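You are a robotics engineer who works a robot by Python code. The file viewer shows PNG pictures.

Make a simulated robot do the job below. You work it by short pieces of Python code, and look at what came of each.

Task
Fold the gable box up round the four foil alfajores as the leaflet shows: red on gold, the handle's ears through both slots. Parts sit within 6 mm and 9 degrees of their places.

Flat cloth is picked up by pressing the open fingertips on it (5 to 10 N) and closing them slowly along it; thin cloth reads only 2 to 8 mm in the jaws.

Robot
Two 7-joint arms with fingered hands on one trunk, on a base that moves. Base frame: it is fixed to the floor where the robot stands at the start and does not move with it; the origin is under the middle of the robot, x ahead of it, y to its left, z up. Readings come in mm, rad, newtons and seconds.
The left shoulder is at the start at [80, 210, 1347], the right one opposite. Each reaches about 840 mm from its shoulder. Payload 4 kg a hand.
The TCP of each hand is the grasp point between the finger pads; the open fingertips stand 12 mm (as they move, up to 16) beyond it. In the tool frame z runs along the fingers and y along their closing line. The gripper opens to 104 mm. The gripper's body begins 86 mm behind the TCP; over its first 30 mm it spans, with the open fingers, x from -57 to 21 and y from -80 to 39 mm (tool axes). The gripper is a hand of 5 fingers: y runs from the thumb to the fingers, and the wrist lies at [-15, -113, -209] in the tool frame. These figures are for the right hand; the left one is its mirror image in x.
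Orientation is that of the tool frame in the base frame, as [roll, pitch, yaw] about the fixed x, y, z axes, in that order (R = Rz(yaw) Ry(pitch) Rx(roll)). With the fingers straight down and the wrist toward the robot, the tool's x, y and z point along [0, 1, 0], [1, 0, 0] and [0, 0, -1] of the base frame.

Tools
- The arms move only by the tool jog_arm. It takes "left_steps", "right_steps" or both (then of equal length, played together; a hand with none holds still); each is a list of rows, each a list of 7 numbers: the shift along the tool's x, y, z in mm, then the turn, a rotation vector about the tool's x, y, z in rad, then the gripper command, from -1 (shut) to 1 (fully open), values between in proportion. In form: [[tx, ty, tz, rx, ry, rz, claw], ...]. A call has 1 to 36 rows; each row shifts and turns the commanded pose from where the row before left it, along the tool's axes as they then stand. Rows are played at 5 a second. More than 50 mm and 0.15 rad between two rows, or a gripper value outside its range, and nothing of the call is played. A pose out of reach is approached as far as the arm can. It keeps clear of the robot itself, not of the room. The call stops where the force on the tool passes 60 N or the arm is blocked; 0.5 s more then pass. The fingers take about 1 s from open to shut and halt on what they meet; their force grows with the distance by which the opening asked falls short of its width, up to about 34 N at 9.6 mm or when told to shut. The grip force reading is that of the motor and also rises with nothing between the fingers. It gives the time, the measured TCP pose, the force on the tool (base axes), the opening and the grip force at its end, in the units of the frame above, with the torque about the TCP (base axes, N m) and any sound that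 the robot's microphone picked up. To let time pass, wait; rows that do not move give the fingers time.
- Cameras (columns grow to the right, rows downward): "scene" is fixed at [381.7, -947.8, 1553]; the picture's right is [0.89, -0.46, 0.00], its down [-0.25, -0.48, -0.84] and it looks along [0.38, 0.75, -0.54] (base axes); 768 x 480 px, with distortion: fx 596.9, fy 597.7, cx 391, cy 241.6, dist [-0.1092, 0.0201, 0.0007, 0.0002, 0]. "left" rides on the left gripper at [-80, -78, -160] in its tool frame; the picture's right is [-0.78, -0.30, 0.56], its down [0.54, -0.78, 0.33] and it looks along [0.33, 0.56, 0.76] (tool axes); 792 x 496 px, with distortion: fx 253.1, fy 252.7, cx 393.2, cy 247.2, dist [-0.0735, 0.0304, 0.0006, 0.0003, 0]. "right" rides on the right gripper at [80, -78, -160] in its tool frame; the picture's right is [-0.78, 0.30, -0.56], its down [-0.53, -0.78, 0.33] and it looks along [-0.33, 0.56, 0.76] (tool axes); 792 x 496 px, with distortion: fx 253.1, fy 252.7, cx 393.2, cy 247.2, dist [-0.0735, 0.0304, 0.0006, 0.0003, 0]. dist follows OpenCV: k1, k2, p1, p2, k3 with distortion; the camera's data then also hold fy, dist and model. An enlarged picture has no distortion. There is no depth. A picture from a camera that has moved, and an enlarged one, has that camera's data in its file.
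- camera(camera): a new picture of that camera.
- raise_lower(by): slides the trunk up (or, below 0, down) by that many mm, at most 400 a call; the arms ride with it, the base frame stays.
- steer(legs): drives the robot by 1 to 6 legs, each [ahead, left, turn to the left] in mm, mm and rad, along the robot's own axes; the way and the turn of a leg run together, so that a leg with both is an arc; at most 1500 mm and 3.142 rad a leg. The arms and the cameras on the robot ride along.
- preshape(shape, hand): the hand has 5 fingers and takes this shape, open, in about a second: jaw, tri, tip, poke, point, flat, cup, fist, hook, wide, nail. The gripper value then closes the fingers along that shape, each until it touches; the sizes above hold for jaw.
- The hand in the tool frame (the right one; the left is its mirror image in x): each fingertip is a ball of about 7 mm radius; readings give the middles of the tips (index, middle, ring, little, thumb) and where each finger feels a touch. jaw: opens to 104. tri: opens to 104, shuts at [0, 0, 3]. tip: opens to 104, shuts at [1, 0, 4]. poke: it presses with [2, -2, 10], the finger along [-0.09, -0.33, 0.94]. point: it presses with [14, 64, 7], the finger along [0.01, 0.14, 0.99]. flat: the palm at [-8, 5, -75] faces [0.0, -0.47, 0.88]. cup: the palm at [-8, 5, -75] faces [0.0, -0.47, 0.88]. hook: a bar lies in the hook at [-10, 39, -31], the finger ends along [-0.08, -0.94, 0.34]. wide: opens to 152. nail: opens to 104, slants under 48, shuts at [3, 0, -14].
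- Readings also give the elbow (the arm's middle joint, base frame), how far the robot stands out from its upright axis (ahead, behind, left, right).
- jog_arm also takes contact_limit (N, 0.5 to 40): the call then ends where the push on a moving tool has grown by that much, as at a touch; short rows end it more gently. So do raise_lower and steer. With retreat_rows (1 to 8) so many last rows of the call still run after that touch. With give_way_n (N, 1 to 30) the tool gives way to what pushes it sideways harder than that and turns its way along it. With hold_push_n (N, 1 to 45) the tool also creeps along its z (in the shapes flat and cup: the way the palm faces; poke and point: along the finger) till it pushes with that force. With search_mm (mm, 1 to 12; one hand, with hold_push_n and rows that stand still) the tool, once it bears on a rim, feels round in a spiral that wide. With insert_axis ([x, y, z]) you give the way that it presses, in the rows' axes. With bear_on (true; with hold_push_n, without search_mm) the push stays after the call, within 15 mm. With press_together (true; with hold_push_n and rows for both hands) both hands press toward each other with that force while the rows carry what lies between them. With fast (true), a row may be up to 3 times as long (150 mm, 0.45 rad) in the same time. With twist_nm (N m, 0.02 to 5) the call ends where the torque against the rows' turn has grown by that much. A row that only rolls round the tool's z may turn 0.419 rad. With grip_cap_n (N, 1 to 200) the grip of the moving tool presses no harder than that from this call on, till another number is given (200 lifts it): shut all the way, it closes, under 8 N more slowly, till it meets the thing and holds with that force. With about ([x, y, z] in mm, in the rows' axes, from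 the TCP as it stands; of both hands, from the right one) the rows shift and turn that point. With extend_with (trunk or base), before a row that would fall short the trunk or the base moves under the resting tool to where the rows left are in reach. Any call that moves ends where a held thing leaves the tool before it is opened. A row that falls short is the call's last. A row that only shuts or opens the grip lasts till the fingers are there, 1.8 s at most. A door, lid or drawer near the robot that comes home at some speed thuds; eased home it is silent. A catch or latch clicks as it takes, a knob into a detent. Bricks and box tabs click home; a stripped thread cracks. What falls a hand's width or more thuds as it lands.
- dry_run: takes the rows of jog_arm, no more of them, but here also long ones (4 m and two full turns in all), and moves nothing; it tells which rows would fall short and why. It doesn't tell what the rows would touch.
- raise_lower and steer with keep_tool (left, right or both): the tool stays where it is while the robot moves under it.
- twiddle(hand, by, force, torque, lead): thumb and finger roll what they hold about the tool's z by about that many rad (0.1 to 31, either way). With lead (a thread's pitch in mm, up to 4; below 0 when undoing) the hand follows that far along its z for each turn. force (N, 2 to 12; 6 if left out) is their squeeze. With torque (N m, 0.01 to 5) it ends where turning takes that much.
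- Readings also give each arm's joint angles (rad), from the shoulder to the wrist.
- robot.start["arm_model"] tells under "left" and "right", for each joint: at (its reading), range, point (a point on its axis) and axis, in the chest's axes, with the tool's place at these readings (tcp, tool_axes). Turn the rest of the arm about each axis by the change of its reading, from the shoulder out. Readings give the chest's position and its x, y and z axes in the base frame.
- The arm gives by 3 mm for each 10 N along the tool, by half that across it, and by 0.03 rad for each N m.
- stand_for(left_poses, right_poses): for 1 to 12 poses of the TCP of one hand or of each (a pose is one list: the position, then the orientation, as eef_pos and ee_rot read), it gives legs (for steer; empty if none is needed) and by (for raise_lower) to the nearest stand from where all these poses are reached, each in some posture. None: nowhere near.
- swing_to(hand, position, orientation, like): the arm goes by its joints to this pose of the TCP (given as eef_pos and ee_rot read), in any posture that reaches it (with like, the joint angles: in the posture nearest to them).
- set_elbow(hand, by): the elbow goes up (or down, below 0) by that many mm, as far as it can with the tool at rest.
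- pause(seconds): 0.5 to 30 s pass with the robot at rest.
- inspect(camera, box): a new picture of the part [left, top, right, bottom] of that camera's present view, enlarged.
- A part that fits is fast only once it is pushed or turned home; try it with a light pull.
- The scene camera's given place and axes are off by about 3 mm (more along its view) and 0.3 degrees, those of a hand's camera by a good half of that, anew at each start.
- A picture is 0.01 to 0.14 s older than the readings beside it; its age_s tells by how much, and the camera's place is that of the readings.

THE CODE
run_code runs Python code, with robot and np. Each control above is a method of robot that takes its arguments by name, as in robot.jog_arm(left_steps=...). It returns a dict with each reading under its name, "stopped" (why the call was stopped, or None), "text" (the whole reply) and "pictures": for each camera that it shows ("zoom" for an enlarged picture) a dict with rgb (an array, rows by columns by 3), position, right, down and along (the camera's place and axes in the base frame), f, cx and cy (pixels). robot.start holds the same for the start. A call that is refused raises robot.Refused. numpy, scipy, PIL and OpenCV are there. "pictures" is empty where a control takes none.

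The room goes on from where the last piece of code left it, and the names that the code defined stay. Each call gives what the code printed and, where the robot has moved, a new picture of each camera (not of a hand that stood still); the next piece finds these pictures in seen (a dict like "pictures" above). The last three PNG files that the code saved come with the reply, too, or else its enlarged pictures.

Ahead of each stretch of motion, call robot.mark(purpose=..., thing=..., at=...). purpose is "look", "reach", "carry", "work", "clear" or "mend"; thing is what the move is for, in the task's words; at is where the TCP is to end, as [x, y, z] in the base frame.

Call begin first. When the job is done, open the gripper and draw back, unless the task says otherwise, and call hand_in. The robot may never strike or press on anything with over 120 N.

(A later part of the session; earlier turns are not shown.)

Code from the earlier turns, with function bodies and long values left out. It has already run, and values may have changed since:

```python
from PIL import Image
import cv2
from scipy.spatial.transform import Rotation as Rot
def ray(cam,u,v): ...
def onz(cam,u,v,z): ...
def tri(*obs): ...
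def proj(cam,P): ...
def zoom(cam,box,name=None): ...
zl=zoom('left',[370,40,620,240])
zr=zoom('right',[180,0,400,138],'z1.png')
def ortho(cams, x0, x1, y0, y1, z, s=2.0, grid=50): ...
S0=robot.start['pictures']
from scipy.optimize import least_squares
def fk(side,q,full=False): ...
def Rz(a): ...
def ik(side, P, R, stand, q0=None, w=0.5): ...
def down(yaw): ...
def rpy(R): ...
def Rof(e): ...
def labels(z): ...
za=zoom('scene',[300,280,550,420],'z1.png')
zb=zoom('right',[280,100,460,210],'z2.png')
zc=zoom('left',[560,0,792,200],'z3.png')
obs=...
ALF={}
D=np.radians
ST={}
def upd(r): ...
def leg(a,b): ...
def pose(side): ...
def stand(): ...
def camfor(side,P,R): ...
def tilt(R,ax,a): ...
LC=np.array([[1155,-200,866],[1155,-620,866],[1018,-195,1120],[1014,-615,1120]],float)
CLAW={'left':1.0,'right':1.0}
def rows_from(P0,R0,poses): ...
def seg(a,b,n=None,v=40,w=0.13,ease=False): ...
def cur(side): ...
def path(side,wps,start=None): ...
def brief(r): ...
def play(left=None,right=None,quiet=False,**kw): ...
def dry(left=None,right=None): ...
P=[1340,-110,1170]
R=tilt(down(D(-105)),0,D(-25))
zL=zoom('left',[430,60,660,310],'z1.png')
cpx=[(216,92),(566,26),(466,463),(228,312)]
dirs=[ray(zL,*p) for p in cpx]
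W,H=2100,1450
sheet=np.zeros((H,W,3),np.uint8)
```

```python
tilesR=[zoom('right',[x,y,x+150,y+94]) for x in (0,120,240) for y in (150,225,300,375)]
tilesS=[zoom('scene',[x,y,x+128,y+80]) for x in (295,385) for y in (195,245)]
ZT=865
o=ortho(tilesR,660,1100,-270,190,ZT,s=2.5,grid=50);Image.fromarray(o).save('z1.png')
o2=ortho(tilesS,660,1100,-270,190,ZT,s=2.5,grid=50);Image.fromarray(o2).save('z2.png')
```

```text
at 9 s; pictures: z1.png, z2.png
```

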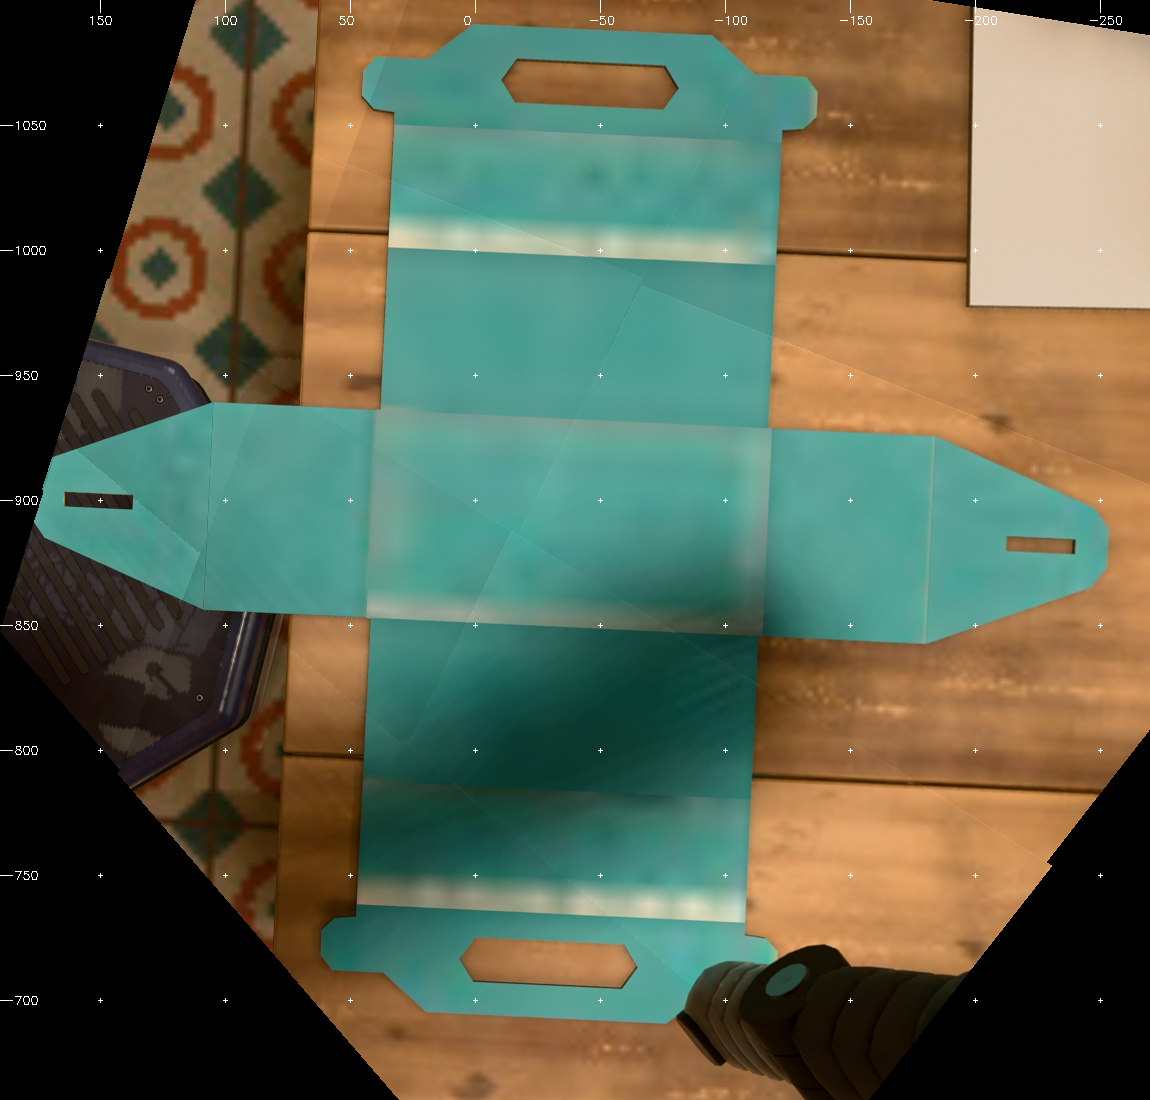

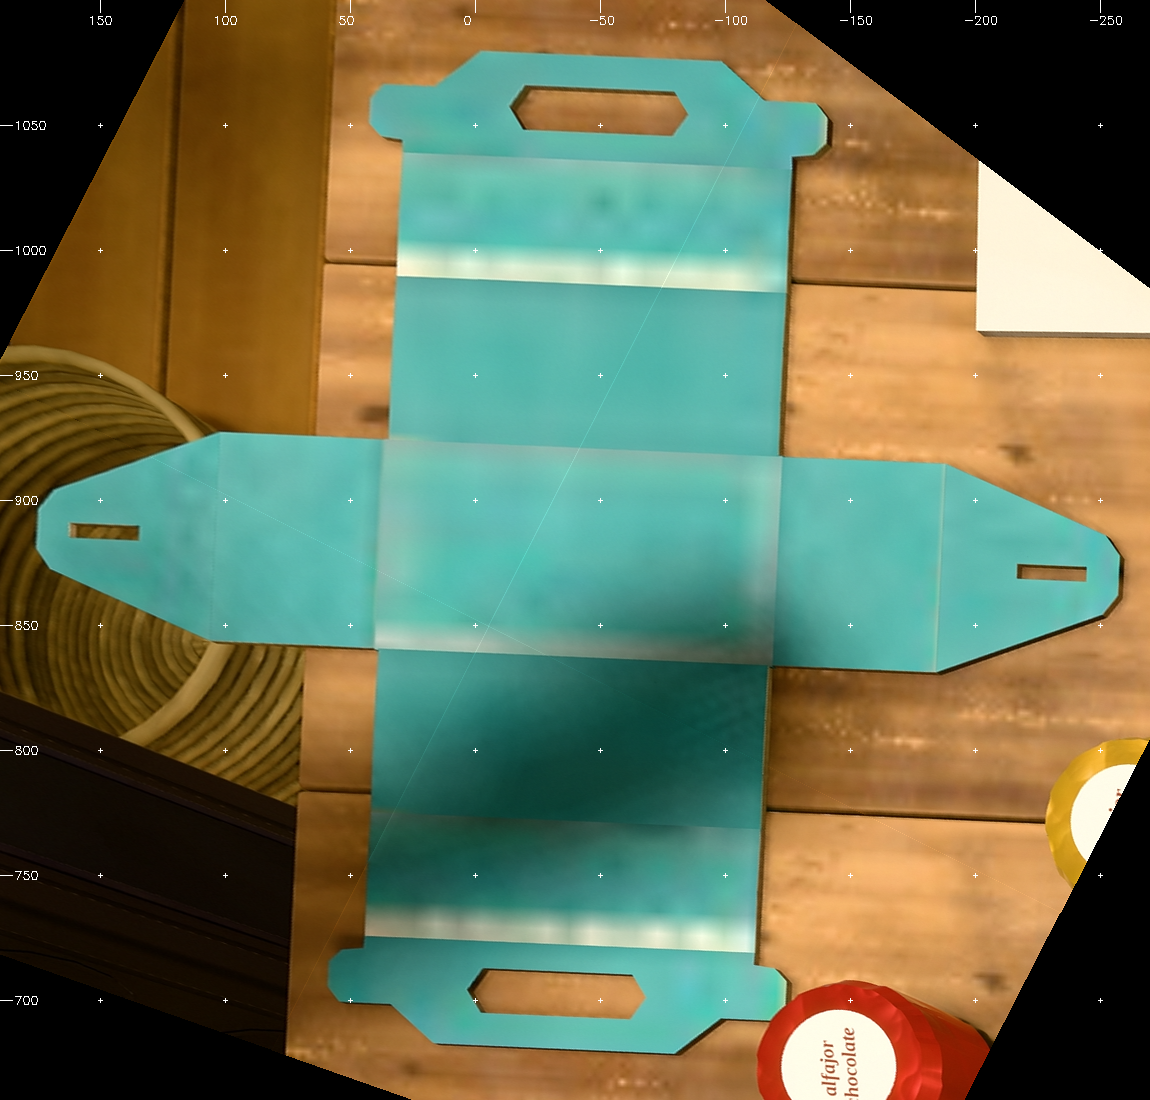

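```python
def tealmask(rgb):
    im=rgb.astype(float);r,g,b=im[...,0],im[...,1],im[...,2]
    return ((g-r>14)&(b-r>6)&(g>40)).astype(np.uint8)
def tealpts(c,step=6):
    m=tealmask(c['rgb']);m=cv2.morphologyEx(m,cv2.MORPH_OPEN,np.ones((3,3),np.uint8))
    cs,_=cv2.findContours(m,cv2.RETR_LIST,cv2.CHAIN_APPROX_NONE);h,w=m.shape
    p=np.concatenate([k[:,0,:] for k in cs if len(k)>40] or [np.zeros((0,2))]).astype(float)
    p=p[(p[:,0]>3)&(p[:,0]<w-4)&(p[:,1]>3)&(p[:,1]<h-4)];return p[::step]
def rays(c,p):
    d=np.outer((p[:,0]-c['cx'])/c['f'],c['right'])+np.outer((p[:,1]-c['cy'])/c['f'],c['down'])+c['along'];return d/np.linalg.norm(d,axis=1)[:,None]
def camR(c): return np.stack([c['right'],c['down'],c['along']],1)
CORR={k:np.zeros(6) for k in('scene','left','right')}
def fix(c,name,x=None):
    x=CORR[name] if x is None else x
    Rc=camR(c);R2=Rc@Rot.from_rotvec(x[3:]/1000).as_matrix();o=dict(c)
    o['position']=np.array(c['position'])+Rc@x[:3];o['right'],o['down'],o['along']=R2.T;return o
G0=dict(L=79.5,W=41.7,Ls=77.7,wall=64.8,roof=48.8,hh=42,ear=91.2,e0=5,e1=27,ew=65.5,gab=71,s0=30.5,s1=58,sw=3,h0=11,h1=28,hl=35.2,hl2=30,top=48,sh=66,gw=16.5,gw2=8,gc=6.5)
def outline(g):
    c=g['W']+g['wall']+g['roof'];e=g['L']+g['ew']
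    q=[(0,c+g['hh']),(g['top'],c+g['hh']),(g['sh'],c+g['e1']),(g['ear']-5,c+g['e1']),(g['ear'],c+g['e1']-5),(g['ear'],c+g['e0']+5),(g['ear']-5,c+g['e0']),(g['Ls'],c+g['e0']),(g['Ls'],g['W']),(e,g['W']),(e+g['gab']-g['gc'],g['gw']),(e+g['gab'],g['gw2']),(e+g['gab'],0)]
    hole=[(0,c+g['h1']),(g['hl2'],c+g['h1']),(g['hl'],c+(g['h0']+g['h1'])/2),(g['hl2'],c+g['h0']),(0,c+g['h0'])]
    slot=[(e+g['s0'],0),(e+g['s0'],g['sw']),(e+g['s1'],g['sw']),(e+g['s1'],0)]
    A=np.array(q[:-1]+hole[:-1]+slot[:-1]);B=np.array(q[1:]+hole[1:]+slot[1:]);return A,B
def segd(P,A,B):
    d=B-A;t=np.clip(((P[:,None]-A)*d).sum(2)/(d*d).sum(1),0,1);v=P[:,None]-(A+t[...,None]*d);D_=np.linalg.norm(v,axis=2);i=D_.argmin(1);k=np.arange(len(P))
    return D_[k,i]*np.sign(d[i,0]*v[k,i,1]-d[i,1]*v[k,i,0])
def tobox(P,bx):
    d=P[:,:2]-bx[:2];c,s=np.cos(bx[3]),np.sin(bx[3]);return np.stack([-s*d[:,0]+c*d[:,1],c*d[:,0]+s*d[:,1]],1)
views=[('scene',t,(880.5,-39.5)) for t in tilesS]+[('left',zl,(889,-38)),('right',zr,(886,-38)),('left',zL,(889,-38))]+[('right',t,(891,-37)) for t in tilesR]
VD=[]
A_,B_=outline(G0)
for n,c,ctr in views:
    p=tealpts(c)
    if not len(p): continue
    d=rays(c,p);P=c['position']+d*((865-c['position'][2])/d[:,2])[:,None]
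    e=segd(np.abs(tobox(P,np.array([*ctr,865,D(-2.7)]))),A_,B_);k=np.abs(e)<4
    if k.sum()>8: VD.append((n,c,p[k]))
print([(n,len(p)) for n,c,p in VD])
gk=list(G0);nm={id(za):'scene',id(zb):'right',id(zc):'left'}
def unpack(x): return x[:4],{k:x[4+6*i:10+6*i] for i,k in enumerate(('scene','left','right'))},dict(zip(gk,x[22:22+len(gk)])),x[22+len(gk):].reshape(-1,3)
def res(x):
    bx,cr,g,al=unpack(x);A,B=outline(g);out=[]
    for n,c,p in VD:
        c2=fix(c,n,cr[n]);d=rays(c2,p);P=c2['position']+d*((bx[2]-c2['position'][2])/d[:,2])[:,None]
        out.append(segd(np.abs(tobox(P,bx)),A,B)*0.6)
    for a,(k,o) in zip(al,obs.items()):
        for c,u,v in o:
            c2=fix(c,nm[id(c)],cr[nm[id(c)]]);oo,d=ray(c2,u,v);out.append(np.cross(a-oo,d)*1.5)
    out.append((al[:,2]-al[:,2].mean())*2)
    for k,(sp,sr) in dict(scene=(3,5),left=(1.7,3),right=(1.7,3)).items(): out.append(cr[k]/np.array([sp]*3+[sr]*3)*0.7)
    out.append(np.array([g[k]-G0[k] for k in gk])*0.3)
    return np.concatenate(out)
x0=np.r_[888,-38,865,D(-2.7),np.zeros(18),[G0[k] for k in gk],np.array([ALF[k] for k in obs]).ravel()];x0[4]=7
s=least_squares(res,x0,loss='soft_l1',f_scale=0.7,x_scale=np.r_[1,1,1,.01,np.ones(len(x0)-4)],max_nfev=40)
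bx,cr,g,al=unpack(s.x);print(bx[:3],np.degrees(bx[3]),cr,{k:round(float(v),1) for k,v in g.items()},al,np.sqrt(np.mean(s.fun**2)),sep='\n')
```

```text
[('scene', 226), ('scene', 218), ('scene', 243), ('scene', 216), ('left', 305), ('right', 217), ('left', 79), ('right', 96), ('right', 80), ('right', 262), ('right', 221), ('right', 304), ('right', 106), ('right', 145), ('right', 120), ('right', 162), ('right', 194), ('right', 123), ('right', 223)]
[890.3 -37.5 860.9]
-2.694046569802975
{'scene': array([ 3.8,  1.9,  2.2,  2.4,  3.4, -0.3]), 'left': array([-1. ,  3.8, -2.5,  0.3, -0.3, -1.7]), 'right': array([ 0.9,  2.3, -1. ,  2.4, -0.8,  1.2])}
{'L': 80.3, 'W': 41.9, 'Ls': 78.1, 'wall': 66.1, 'roof': 50.1, 'hh': 41.9, 'ear': 91.4, 'e0': 5.6, 'e1': 26.8, 'ew': 66.3, 'gab': 71.3, 's0': 30.3, 's1': 58.5, 'sw': 3.1, 'h0': 10.7, 'h1': 29.3, 'hl': 36.3, 'hl2': 30.2, 'top': 48.3, 'sh': 66.3, 'gw': 16.0, 'gw2': 7.7, 'gc': 6.1}
[[ 669.8 -176.2  889.4]
 [ 764.3 -287.7  889.5]
 [ 732.2 -384.3  889.5]
 [ 861.2 -437.3  889.3]]
0.28553240012292336
at 9 s; pictures: none, as the robot has not moved
```

```python
CORR=dict(cr);G=dict(g);BX=bx.copy();ALF=dict(zip(obs,al))
def boxR(b=None):
    b=BX if b is None else b
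    c,s=np.cos(b[3]),np.sin(b[3]);return np.array([[-s,c,0],[c,s,0],[0,0,1.]]).T   # columns: a (long axis), s (across), z
def W_(a,s,z,b=None):
    b=BX if b is None else b
    return b[:3]+boxR(b)@np.array([a,s,z],float)
robot.mark(purpose='reach',thing='first gold alfajor',at=[732,-384,881])
r=upd(robot.preshape(shape='tri',hand='right'));print(r['right_fingertips'])
r=upd(robot.raise_lower(by=-80));brief(r)
Rg=down(D(-75));Pg=np.r_[ALF['gold2'][:2],935]+Rg[:,0]*1.5
ps=path('right',[(Pg,Rg,1.0,dict(ease=True))])
d=dry(right=ps)
```

```text
[[9.2, 58.1, 2.4], [-8.7, 58.7, 3.4], [-24.2, -7.1, -52.4], [-36.6, -9.9, -57.5], [0.0, -59.5, 1.5]]
t 11.6 stopped None
  left [1340.5, -108.9, 1091.5] [2.709, -0.003, -0.259] F [0.0, 0.5, 0.5] gap 103.8 gf 0.0 el [1258.7, 269.3, 1054.6]
  right [809.6, -70.4, 1024.3] [-3.139, 0.0, 0.537] F [0.0, -0.1, -1.0] gap 102.0 gf 0.0 el [775.7, 163.0, 972.6]
every row is in reach
right fingertips at the last pose, as now bent (base frame): [[757.0, -438.0, 932.0], [740.0, -444.0, 931.0], [708.0, -384.0, 990.0], [697.0, -386.0, 996.0], [718.0, -327.0, 933.0]]
at 12 s; pictures: scene, right, left
```

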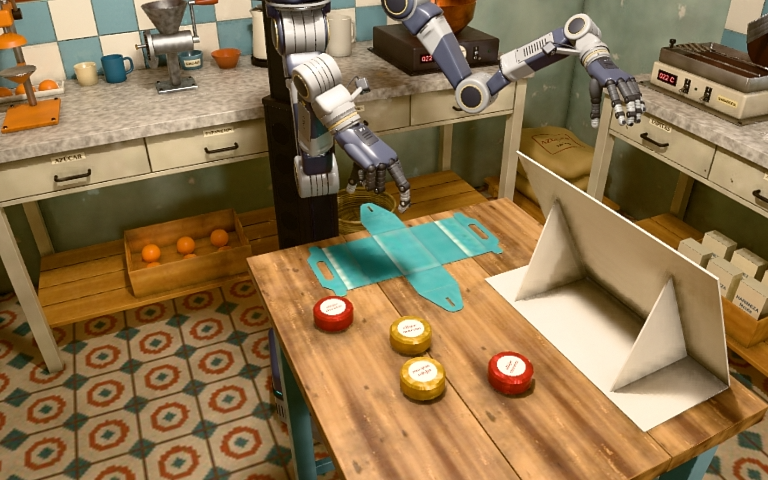

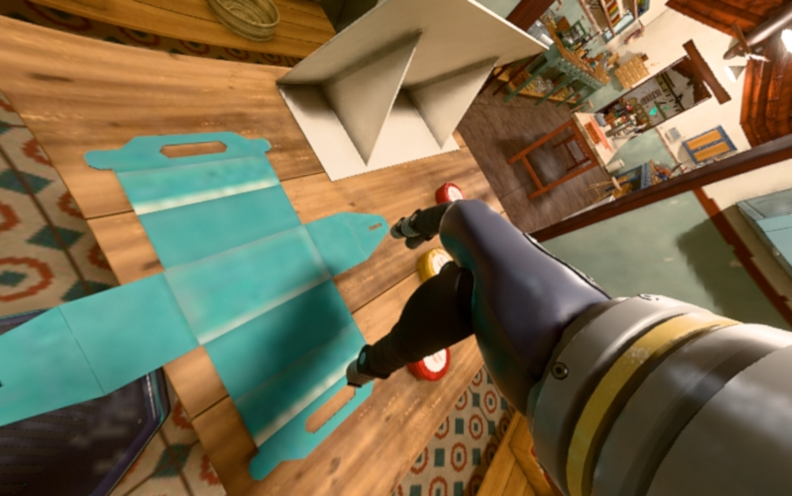

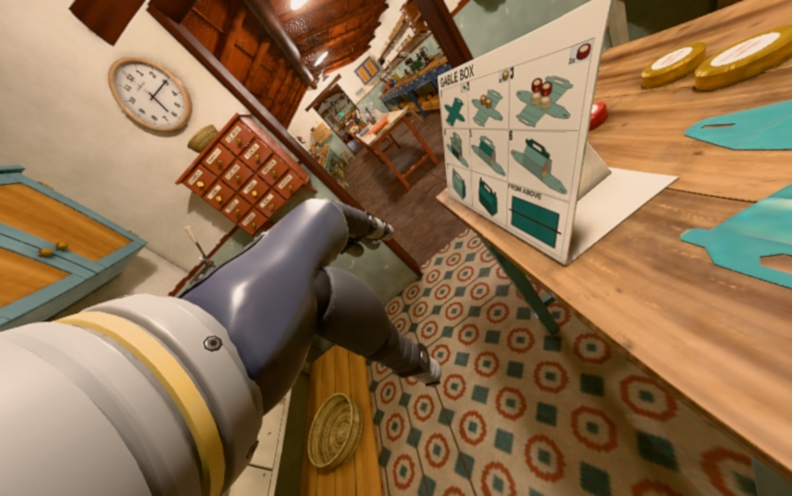

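```python
def addviews(name,cs):
    A,B=outline(G)
    for c in cs:
        p=tealpts(c)
        if not len(p): continue
        c2=fix(c,name);d=rays(c2,p);P=c2['position']+d*((BX[2]-c2['position'][2])/d[:,2])[:,None]
        e=segd(np.abs(tobox(P,BX)),A,B);k=np.abs(e)<3.5
        if k.sum()>8: VD.append((name,c,p[k]))
addviews('right',[zoom('right',[x,y,x+190,y+119]) for x in (40,215) for y in (120,240,360)])
Pg=np.r_[ALF['gold2'][:2],935]
r=play(right=path('right',[(Pg,Rg,1.0,dict(ease=True))]))
z1=zoom('right',[250,150,500,400],'z1.png');print(labels(z1))
print({k:proj(fix(z1,'right'),v) for k,v in ALF.items()})
```

```text
t 14.4 stopped None
  left [1339.1, -109.4, 1091.5] [2.709, -0.001, -0.26] F [0.0, 0.4, -0.1] gap 103.8 gf 0.2 el [1258.4, 267.2, 1052.2]
  right [731.6, -385.0, 935.3] [-3.138, 0.0, 0.265] F [-0.5, -0.4, 0.3] gap 102.0 gf 0.0 el [756.2, 6.1, 1073.2]
  > right joints allow a turn about the tool's z of: [1.571, -0.698]
[(array([109.7, 458.5]), array([165.5, 210. ])), (array([346.8, 290.5]), array([42.9, 80.4])), (array([703.4, 167.7]), array([ 55.6, 255.9])), (array([244. ,  39.3]), array([ 72.2, 101.2]))]
{'red1': array([[  22.1, 1186.6]]), 'gold1': array([[131.1, 449.6]]), 'gold2': array([[366.7, 298.6]]), 'red2': array([[245.2,  37.5]])}
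at 14 s; pictures: scene, right, z1.png
```

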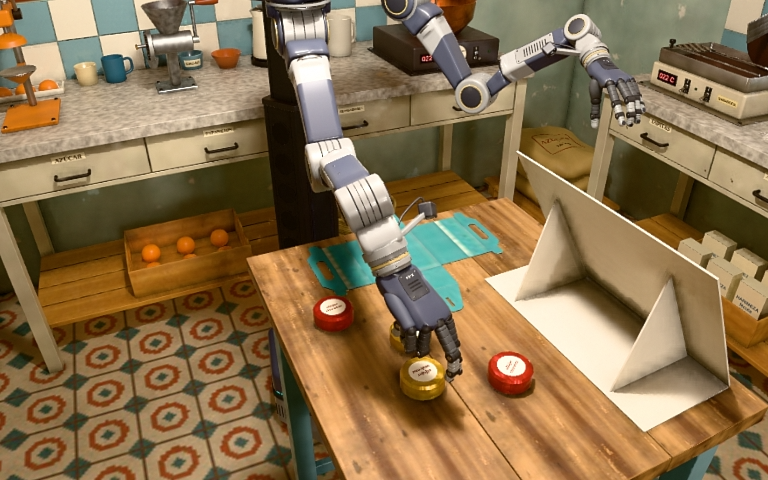

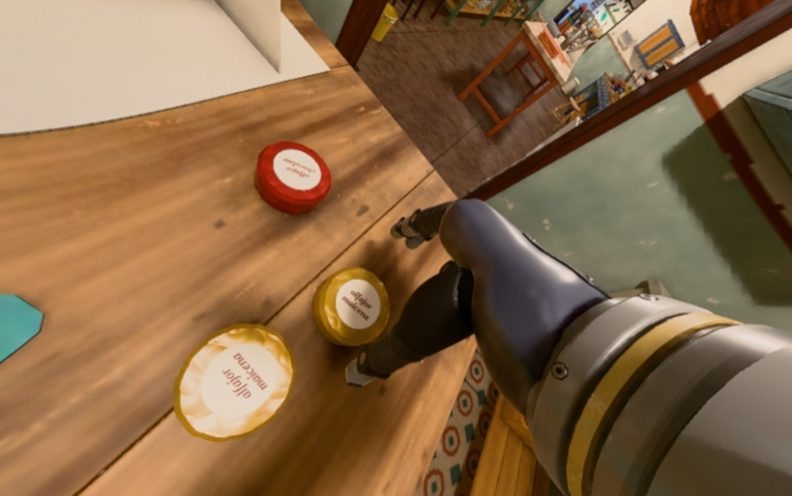

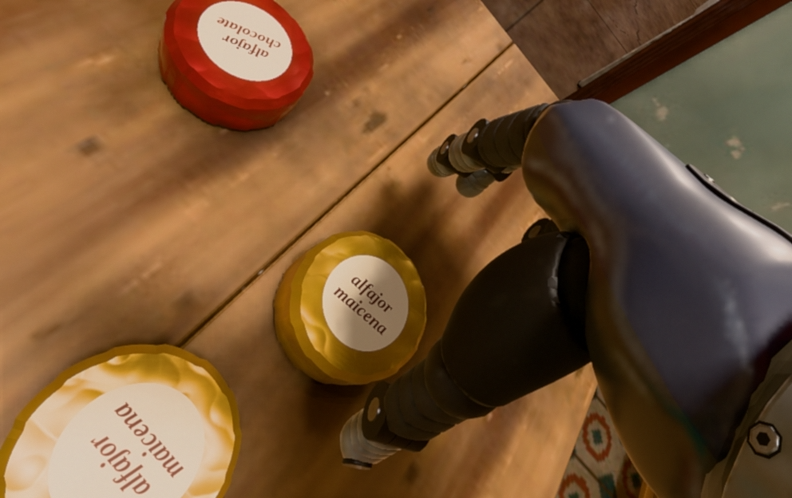

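```python
obs['gold2'].append((z1,365,303));obs['red2'].append((z1,244,39.3));nm[id(z1)]='right';keep=[z1]
Pg=np.r_[ALF['gold2'][:2]+[-0.5,0.5],879]
ps=path('right',[(Pg,Rg,0.8,dict(n=4,ease=True)),(Pg,Rg,-1,dict(n=1))])
r=play(right=ps,grip_cap_n=9);print(r['right_fingertips'])
z1=zoom('right',[280,200,480,400],'z1.png');z2=zoom('scene',[370,320,490,420],'z2.png')
```

```text
t 17.4 stopped None
  left [1339.1, -109.8, 1091.4] [2.709, -0.001, -0.26] F [0.0, 0.0, 0.0] gap 103.8 gf 0.0 el [1258.4, 267.2, 1052.2]
  right [733.3, -385.3, 875.9] [3.135, -0.002, 0.257] F [0.2, 0.2, 0.3] gap 63.3 gf 9.4 el [752.8, 17.5, 1056.5]
  > right_touch: [[7.1, 32.4, 4.3], [-7.7, 32.6, 4.6], -, -, [-0.4, -34.5, 3.3]]
  > right joints allow a turn about the tool's z of: [1.396, -0.524]
[[9.0, 36.9, 3.7], [-8.9, 36.9, 4.0], [-24.8, -8.0, -59.7], [-36.1, -8.6, -65.8], [-0.5, -40.0, 2.6]]
at 17 s; pictures: scene, right, z1.png, z2.png
```

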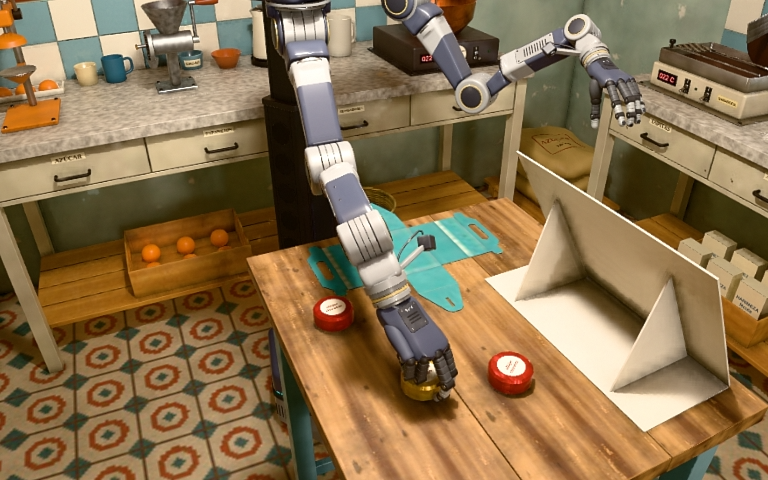

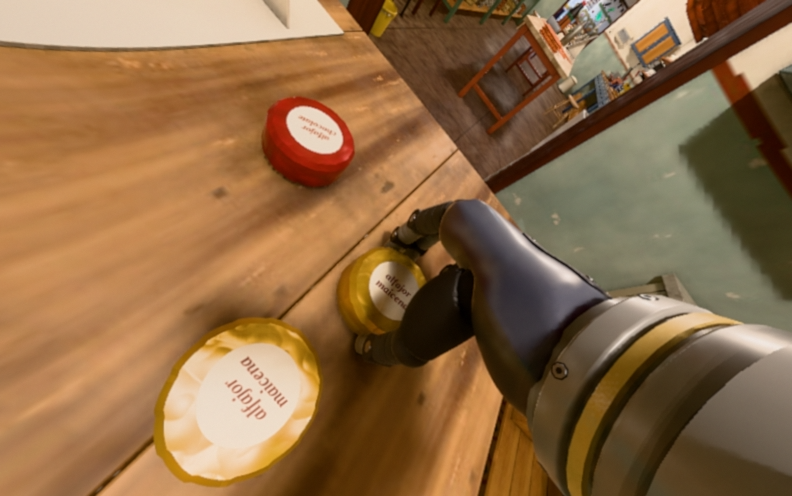

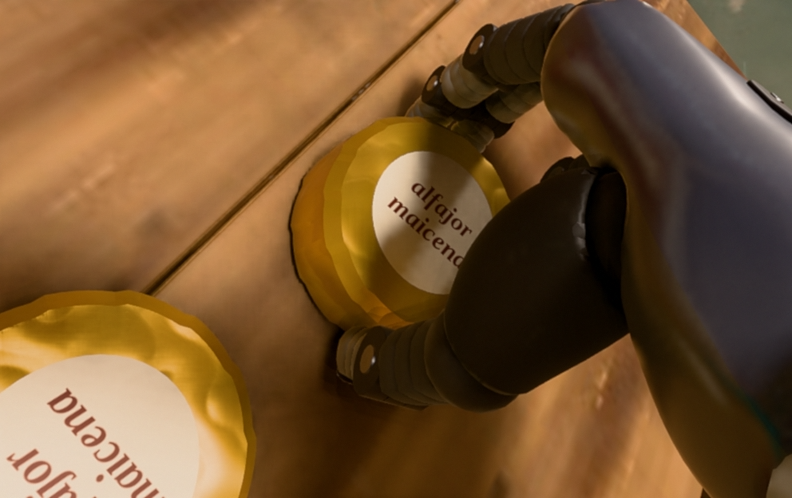

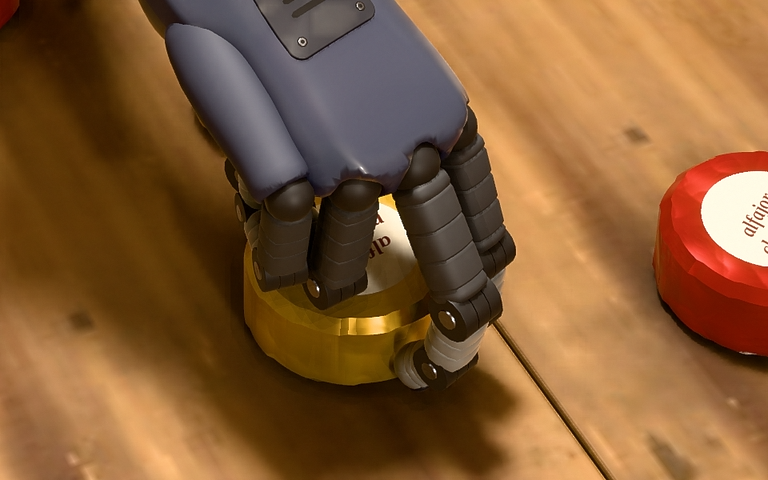

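```python
def blend(side,wps,n=None,v=38,start=None,sm=2):
    # smooth path through waypoints (corners rounded), eased at both ends
    a=start or cur(side);pts=[a]+[(np.array(w[0],float),w[1],w[2]) for w in wps]
    fine=[a]
    for i in range(len(pts)-1):
        p,q=pts[i],pts[i+1];L=max(np.linalg.norm(q[0]-p[0]),np.linalg.norm(Rot.from_matrix(p[1].T@q[1]).as_rotvec())*v/0.115,1)
        fine+=seg(p,q,n=int(np.ceil(L/2)))
    P=np.array([f[0] for f in fine]);k=int(sm*6)
    Ps=np.array([P[i-min(k,i,len(P)-1-i):i+1+min(k,i,len(P)-1-i)].mean(0) for i in range(len(P))])
    N=len(fine)-1
    if n is None: n=max(1,int(np.ceil(N*2/v*1.1)))
    out=[]
    for i in range(1,n+1):
        t=i/n;t=0.65*t+0.35*(3*t*t-2*t**3);j=int(round(t*N));out.append((Ps[j],fine[j][1],fine[j][2]))
    return out
def held_centre(r,side='right'):
    T=np.array([t for t in r[side+'_touch'] if isinstance(t,(list,tuple,np.ndarray))],float)[:,:2]
    A=np.c_[2*T,np.ones(len(T))];s=np.linalg.lstsq(A,(T*T).sum(1),rcond=None)[0];return s[:2],np.sqrt(s[2]+s[0]**2+s[1]**2)
print(r['right_touch']);c,rad=held_centre(r);print(c,rad)
Rp=down(D(-35));near=W_(38,0,0);far=W_(-38,0,0);print(near,far)
Pn=np.r_[near[:2],890]-Rp[:,:2]@c
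P,_=pose('right')
robot.mark(purpose='carry',thing='first gold alfajor to the box floor',at=[*Pn[:2],878])
r=play(right=blend('right',[(P+[0,5,60],Rg,-1),(Pn+[0,-10,45],Rp,-1),(Pn,Rp,-1)]));print(held_centre(r))
z1=zoom('right',[250,170,510,430],'z1.png');z2=zoom('scene',[330,190,480,300],'z2.png')
```

```text
[[7.1, 32.4, 4.3], [-7.7, 32.6, 4.6], None, None, [-0.4, -34.5, 3.3]]
[-0.7 -0.6] 33.911101298637604
[892.1   0.4 860.9] [888.5 -75.5 860.9]
t 21.4 stopped None
  left [1339.5, -110.2, 1089.9] [2.706, -0.001, -0.258] F [0.7, -0.4, 0.4] gap 103.8 gf 0.1 el [1258.4, 267.2, 1052.2]
  right [892.5, 1.7, 892.0] [-3.14, -0.001, 0.962] F [-0.5, 0.7, -0.8] gap 61.8 gf 9.1 el [786.1, 331.8, 982.1]
  > right_touch: [[6.8, 31.4, 4.1], [-6.5, 31.5, 3.7], -, -, [0.4, -35.5, 2.2]]
  > right joints allow a turn about the tool's z of: [0.349, -0.698]
(array([-0.1, -1.7]), np.float64(33.80757246618581))
at 21 s; pictures: scene, right, z1.png, z2.png
```

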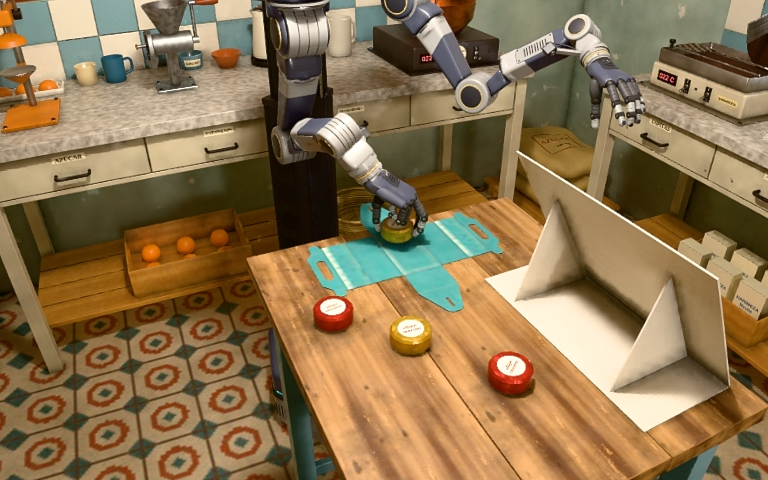

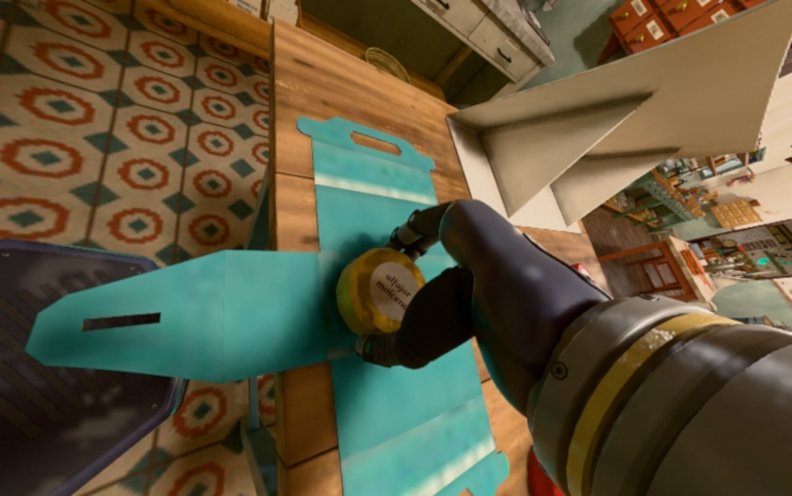

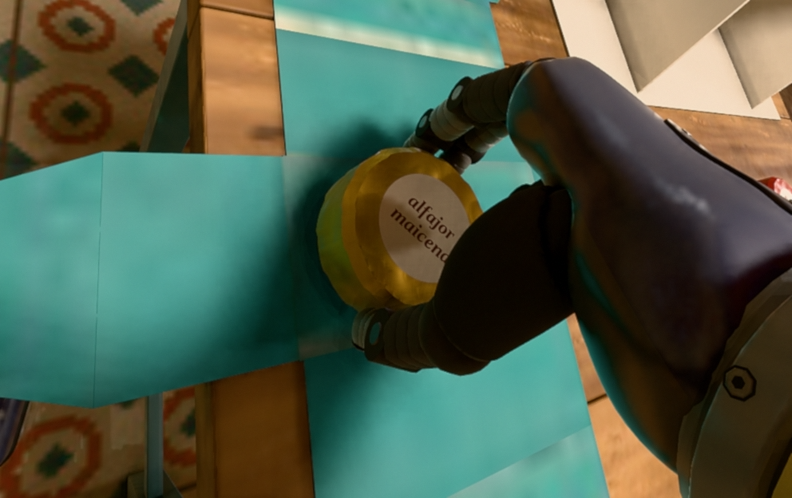

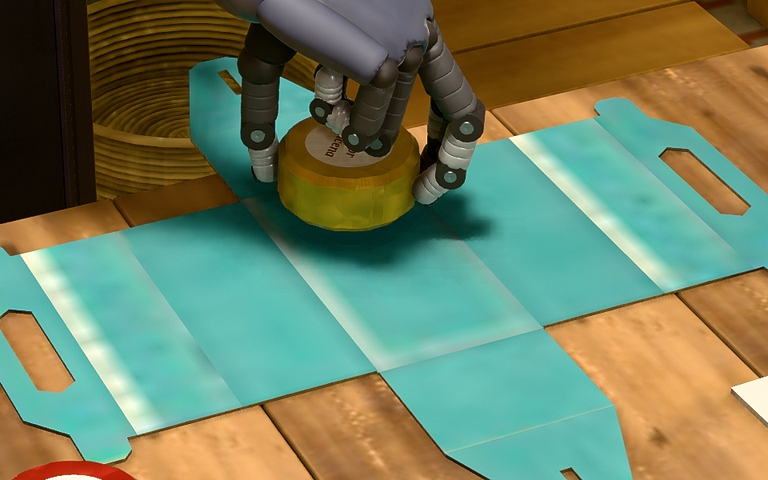

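```python
addviews('right',[zoom('right',[x,y,x+200,y+125]) for x,y in ((20,240),(200,240),(290,100),(300,370),(150,300))])
def refit():
    global BX,CORR,G,ALF
    x0=np.r_[BX,CORR['scene'],CORR['left'],CORR['right'],[G[k] for k in gk],np.array([ALF[k] for k in obs]).ravel()]
    s=least_squares(res,x0,loss='soft_l1',f_scale=0.7,x_scale=np.r_[1,1,1,.01,np.ones(len(x0)-4)],max_nfev=15)
    bx,cr,g,al=unpack(s.x);CORR=dict(cr);G=dict(g);BX=bx.copy();ALF=dict(zip(obs,al))
    print(bx[:3],np.degrees(bx[3]),cr,{k:round(float(v),1) for k,v in g.items()},al,np.sqrt(np.mean(s.fun**2)),sep='\n')
refit()
def circ(c,r,n=60):
    t=np.linspace(0,2*np.pi,n);return np.array(c)+np.stack([r*np.cos(t),r*np.sin(t),0*t],1)
def draw(z,name,polys,fn=None,col=(255,0,255),im=None):
    im=np.ascontiguousarray(z['rgb']).copy() if im is None else im;c=fix(z,name)
    for P in polys:
        P=np.array(P,float)
        if ((P-c['position'])@c['along']).min()<10: continue
        cv2.polylines(im,[np.round(proj(c,P)*8).astype(np.int32)],False,col,1,cv2.LINE_AA,3)
    if fn: Image.fromarray(im).save(fn)
    return im
P,R=pose('right');c,_=held_centre(r);C=P+R[:,:2]@c;top=C[2]+(889.4-875.9)
basep=[W_(a*G['L'],s*G['W'],0) for a,s in((1,1),(1,-1),(-1,-1),(-1,1),(1,1))]
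pl=[circ([*C[:2],top],22),circ([*C[:2],top-4],34.5),circ([*C[:2],top-27],34.5),basep]
draw(z1,'right',pl,'z1.png');draw(z2,'scene',pl,'z2.png');print(C,tobox(C[None],BX))
```

```text
[888.8 -37.9 858.7]
-2.547944097112071
{'scene': array([ 5.4,  4.6,  3.5,  2.6,  1.1, -1.5]), 'left': array([ 2. ,  4.7, -1.7, -1.2, -0.9, -3.7]), 'right': array([ 0.2,  3.5,  0.7,  2.9, -0.2, -1.7])}
{'L': 80.2, 'W': 41.9, 'Ls': 78.1, 'wall': 66.0, 'roof': 50.0, 'hh': 41.8, 'ear': 91.4, 'e0': 5.6, 'e1': 26.8, 'ew': 66.2, 'gab': 71.4, 's0': 30.4, 's1': 58.6, 'sw': 3.1, 'h0': 10.7, 'h1': 29.2, 'hl': 36.3, 'hl2': 30.2, 'top': 48.4, 'sh': 66.3, 'gw': 16.0, 'gw2': 7.8, 'gc': 6.1}
[[ 668.8 -177.   887.3]
 [ 763.5 -288.2  887.4]
 [ 731.3 -384.4  887.5]
 [ 860.6 -437.1  887.2]]
0.3248662671380819
[891.1   2.6 892. ] [[40.6  0.5]]
at 21 s; pictures: z1.png, z2.png
```

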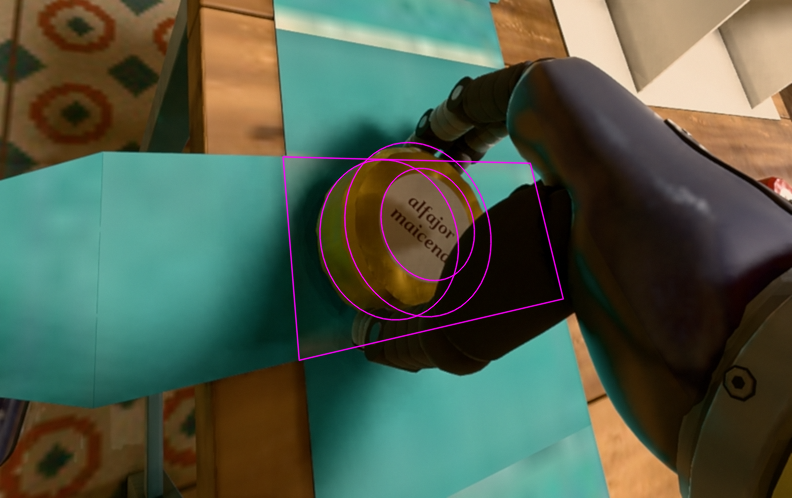

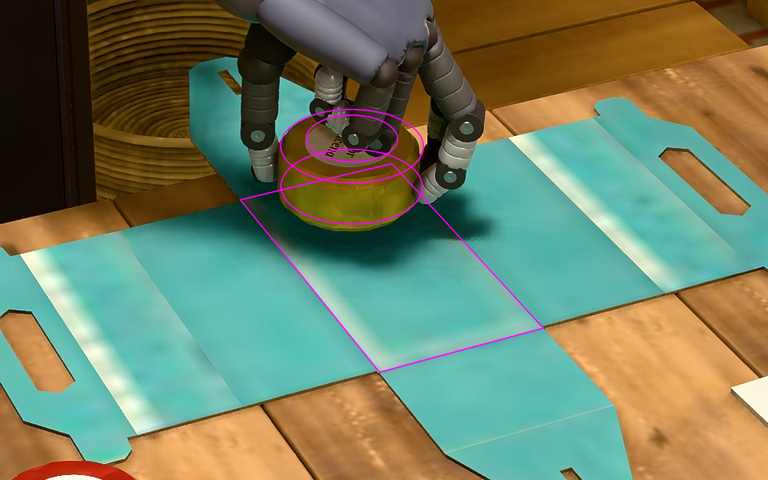

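```python
p,e=tri((fix(z1,'right'),424.5,229),(fix(z2,'scene'),347,144));print(p,e,tobox(p[None],BX),R.T@(p-P))
Cm=(p[:2]+C[:2])/2
tgt=P+np.r_[W_(38,0,0)[:2]-Cm,0];print(tgt)
r=play(right=path('right',[([*tgt[:2],882],Rp,-1,dict(n=2)),([*tgt[:2],873],Rp,-1,dict(n=4))]),contact_limit=2.5)
```

```text
[889.    3.4 902. ] [0.1, 0.1] [[41.3 -1.6]] [ -0.6  -3.8 -10. ]
[892.9  -1.3 892. ]
t 23.1 stopped stopped in row 6 (right hand): the force on the tool changed by as much as was asked; the commanded pose now lies on the row's line, as far along as the tool got
  left [1339.5, -110.2, 1089.8] [2.706, -0.001, -0.258] F [0.2, 0.7, 0.1] gap 103.8 gf 0.1 el [1258.4, 267.2, 1052.2]
  right [893.0, -0.3, 879.9] [3.142, -0.001, 0.962] F [0.1, 0.0, -0.3] gap 61.5 gf 8.9 el [785.7, 337.0, 984.4]
  > right_touch: [[6.9, 31.2, 4.3], [-7.1, 32.3, 3.2], -, -, [-0.8, -34.8, 3.1]]
  > right joints allow a turn about the tool's z of: [0.175, -0.873]
  > stopped in row 6 (right hand): the force on the tool changed by as much as was asked; the commanded pose now lies on the row's line, as far along as the tool got
at 23 s; pictures: scene, right
```

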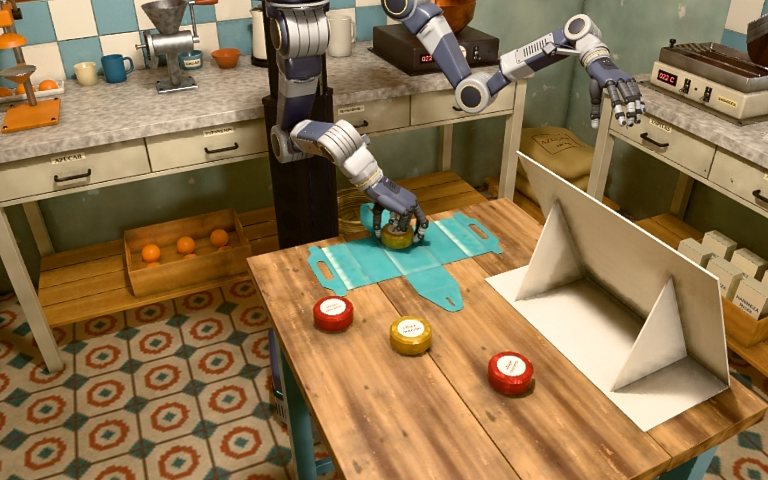

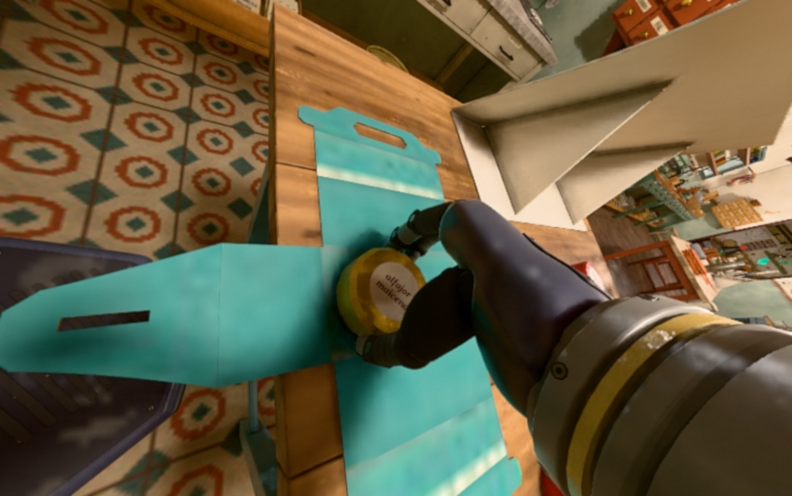

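```python
def release(up=42,claw=0.72):
    P,R=pose('right');robot.mark(purpose='clear',thing='the placed alfajor',at=(P+[0,0,up]).tolist())
    return play(right=path('right',[(P,R,claw,dict(n=1)),(P+[0,0,up],R,claw,dict(n=2))]),quiet=True)
def pick(key,yaw,thing):
    Rg=down(D(yaw));P,R=pose('right');Pg=np.r_[ALF[key][:2],877]
    robot.mark(purpose='reach',thing=thing,at=Pg.tolist())
    ps=blend('right',[(P+(Pg-P)*[.15,.15,0]+[0,0,12],R,0.9),(Pg+[0,0,58],Rg,0.95),(Pg,Rg,0.9)])
    ps+=[ps[-1],(Pg,Rg,-1)]
    r=play(right=ps,grip_cap_n=9);print(held_centre(r));return r
r=release();zq=zoom('right',[270,200,470,400],'z1.png')
r=pick('gold1',-62,'second gold alfajor')
z2=zoom('scene',[340,200,460,275],'z2.png')
print(labels(z2),labels(zq))
```

```text
t 30.9 stopped None
  left [1340.9, -111.0, 1091.2] [2.708, -0.001, -0.259] F [1.1, -0.1, 0.0] gap 103.8 gf 0.1 el [1258.4, 267.2, 1052.2]
  right [763.6, -287.2, 876.8] [3.139, 0.002, 0.489] F [-1.4, -0.2, -0.6] gap 81.8 gf 9.5 el [771.8, 88.4, 1002.9]
  > left_mean force: [-0.01, -0.03, 0.04]
  > right_mean force: [-0.14, -0.11, -0.06]
  > right_touch: [-, [-7.6, 25.7, 4.3], -, -, [-0.3, -42.2, -8.5]]
  > right joints allow a turn about the tool's z of: [2.618, -1.222]
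(array([-114.6,  -20.1]), np.float64(116.3854900848152))
[(array([361.1, 441.4]), array([23.9, 44.7])), (array([694.3, 213.6]), array([ 36.9, 293.4])), (array([237. , 251.1]), array([341.8, 422.7])), (array([78.6, 50.2]), array([126.5, 265.9]))] [(array([864. ,  65.1]), array([ 99.7, 301. ])), (array([380.2,  16.4]), array([ 34.8, 252. ]))]
at 31 s; pictures: scene, right, z1.png, z2.png
```

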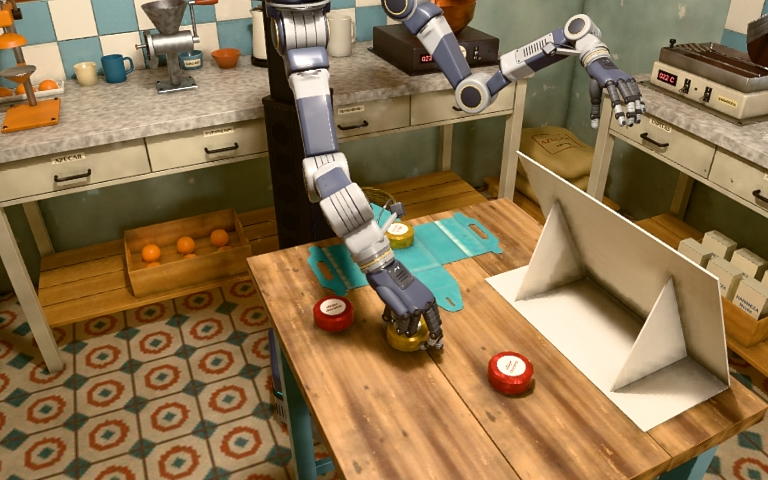

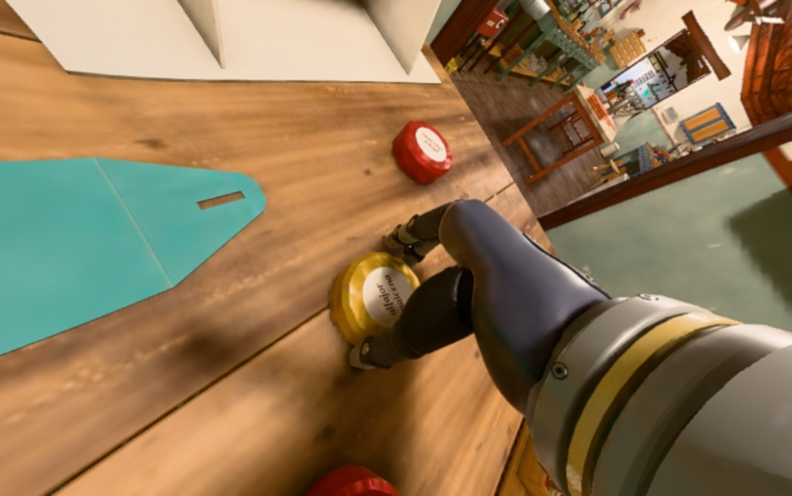

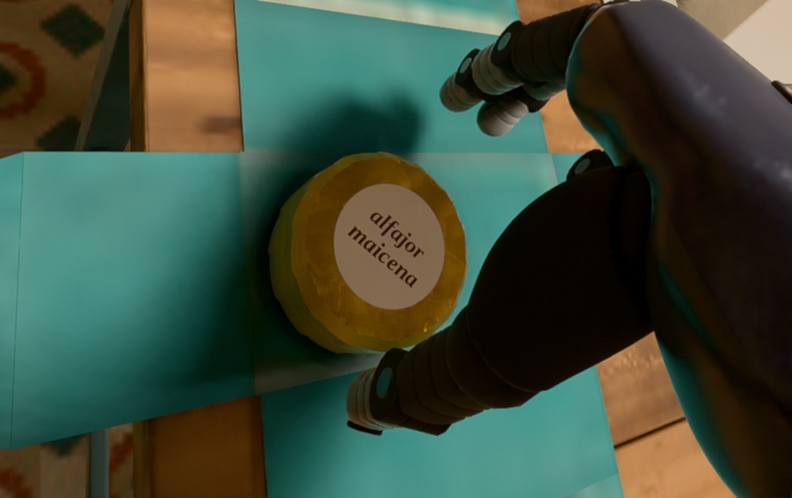

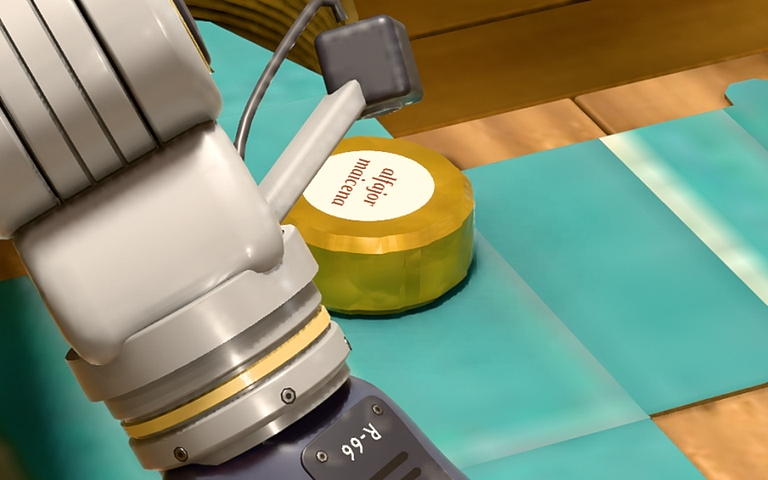

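```python
print(r['text'])
print(tri((fix(zq,'right'),389,246),(fix(z2,'scene'),367,186)))
p=tri((fix(zq,'right'),389,246),(fix(z2,'scene'),367,186))[0];print(tobox(p[None],BX))
z1=zoom('right',[300,200,460,390],'z1.png');z2=zoom('scene',[365,285,465,365],'z2.png')
```

```text
clock: 30.9
left_eef_pos: [1340.9, -111.0, 1091.2]
left_ee_rot: [2.708, -0.001, -0.259]
left_force: [1.1, -0.1, 0.0]
left_mean force: [-0.01, -0.03, 0.04]
left_torque: [0.01, 0.0, -0.01]
left_finger_gap: 103.8
left_finger_force: 0.1
left_shape: jaw
left_fingertips: [[-6.6, 57.7, 2.3], [11.3, 59.3, 3.6], [27.9, 60.0, -0.2], [42.9, 57.0, -18.5], [-0.1, -59.5, 2.4]]
left_joint angles: [0.026, 0.848, 0.063, 1.302, 0.723, -1.363, -0.733]
left_elbow: [1258.4, 267.2, 1052.2]
right_eef_pos: [763.6, -287.2, 876.8]
right_ee_rot: [3.139, 0.002, 0.489]
right_force: [-1.4, -0.2, -0.6]
right_mean force: [-0.14, -0.11, -0.06]
right_torque: [-0.06, -0.04, 0.02]
right_finger_gap: 81.8
right_finger_force: 9.5
right_shape: tri
right_fingertips: [[8.6, 49.1, 6.7], [-8.9, 30.9, 3.5], [-24.3, -7.2, -63.0], [-36.1, -7.8, -68.5], [0.1, -49.4, 4.7]]
right_touch: [-, [-7.6, 25.7, 4.3], -, -, [-0.3, -42.2, -8.5]]
right_joint angles: [0.656, 0.565, 0.14, 1.23, 0.36, -1.306, -0.754]
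right_elbow: [771.8, 88.4, 1002.9]
right joints allow a turn about the tool's z of: [2.618, -1.222]
trunk travel left (down, up): [-642.0, 198.0]
robot x, y, heading: [923.9, 407.1, -1.032]
stands out: [729.0, 270.0, 294.0, 557.0]
chest position: [926.6, 403.6, 1266.4]
chest axes: [[0.5121, -0.8589, -0.0029], [0.8589, 0.5121, 0.0008], [0.0008, -0.0029, 1.0]]
(array([889.4,   0.5, 888.6]), [0.2, 0.2])
[[38.4 -1.1]]
at 31 s; pictures: z1.png, z2.png
```

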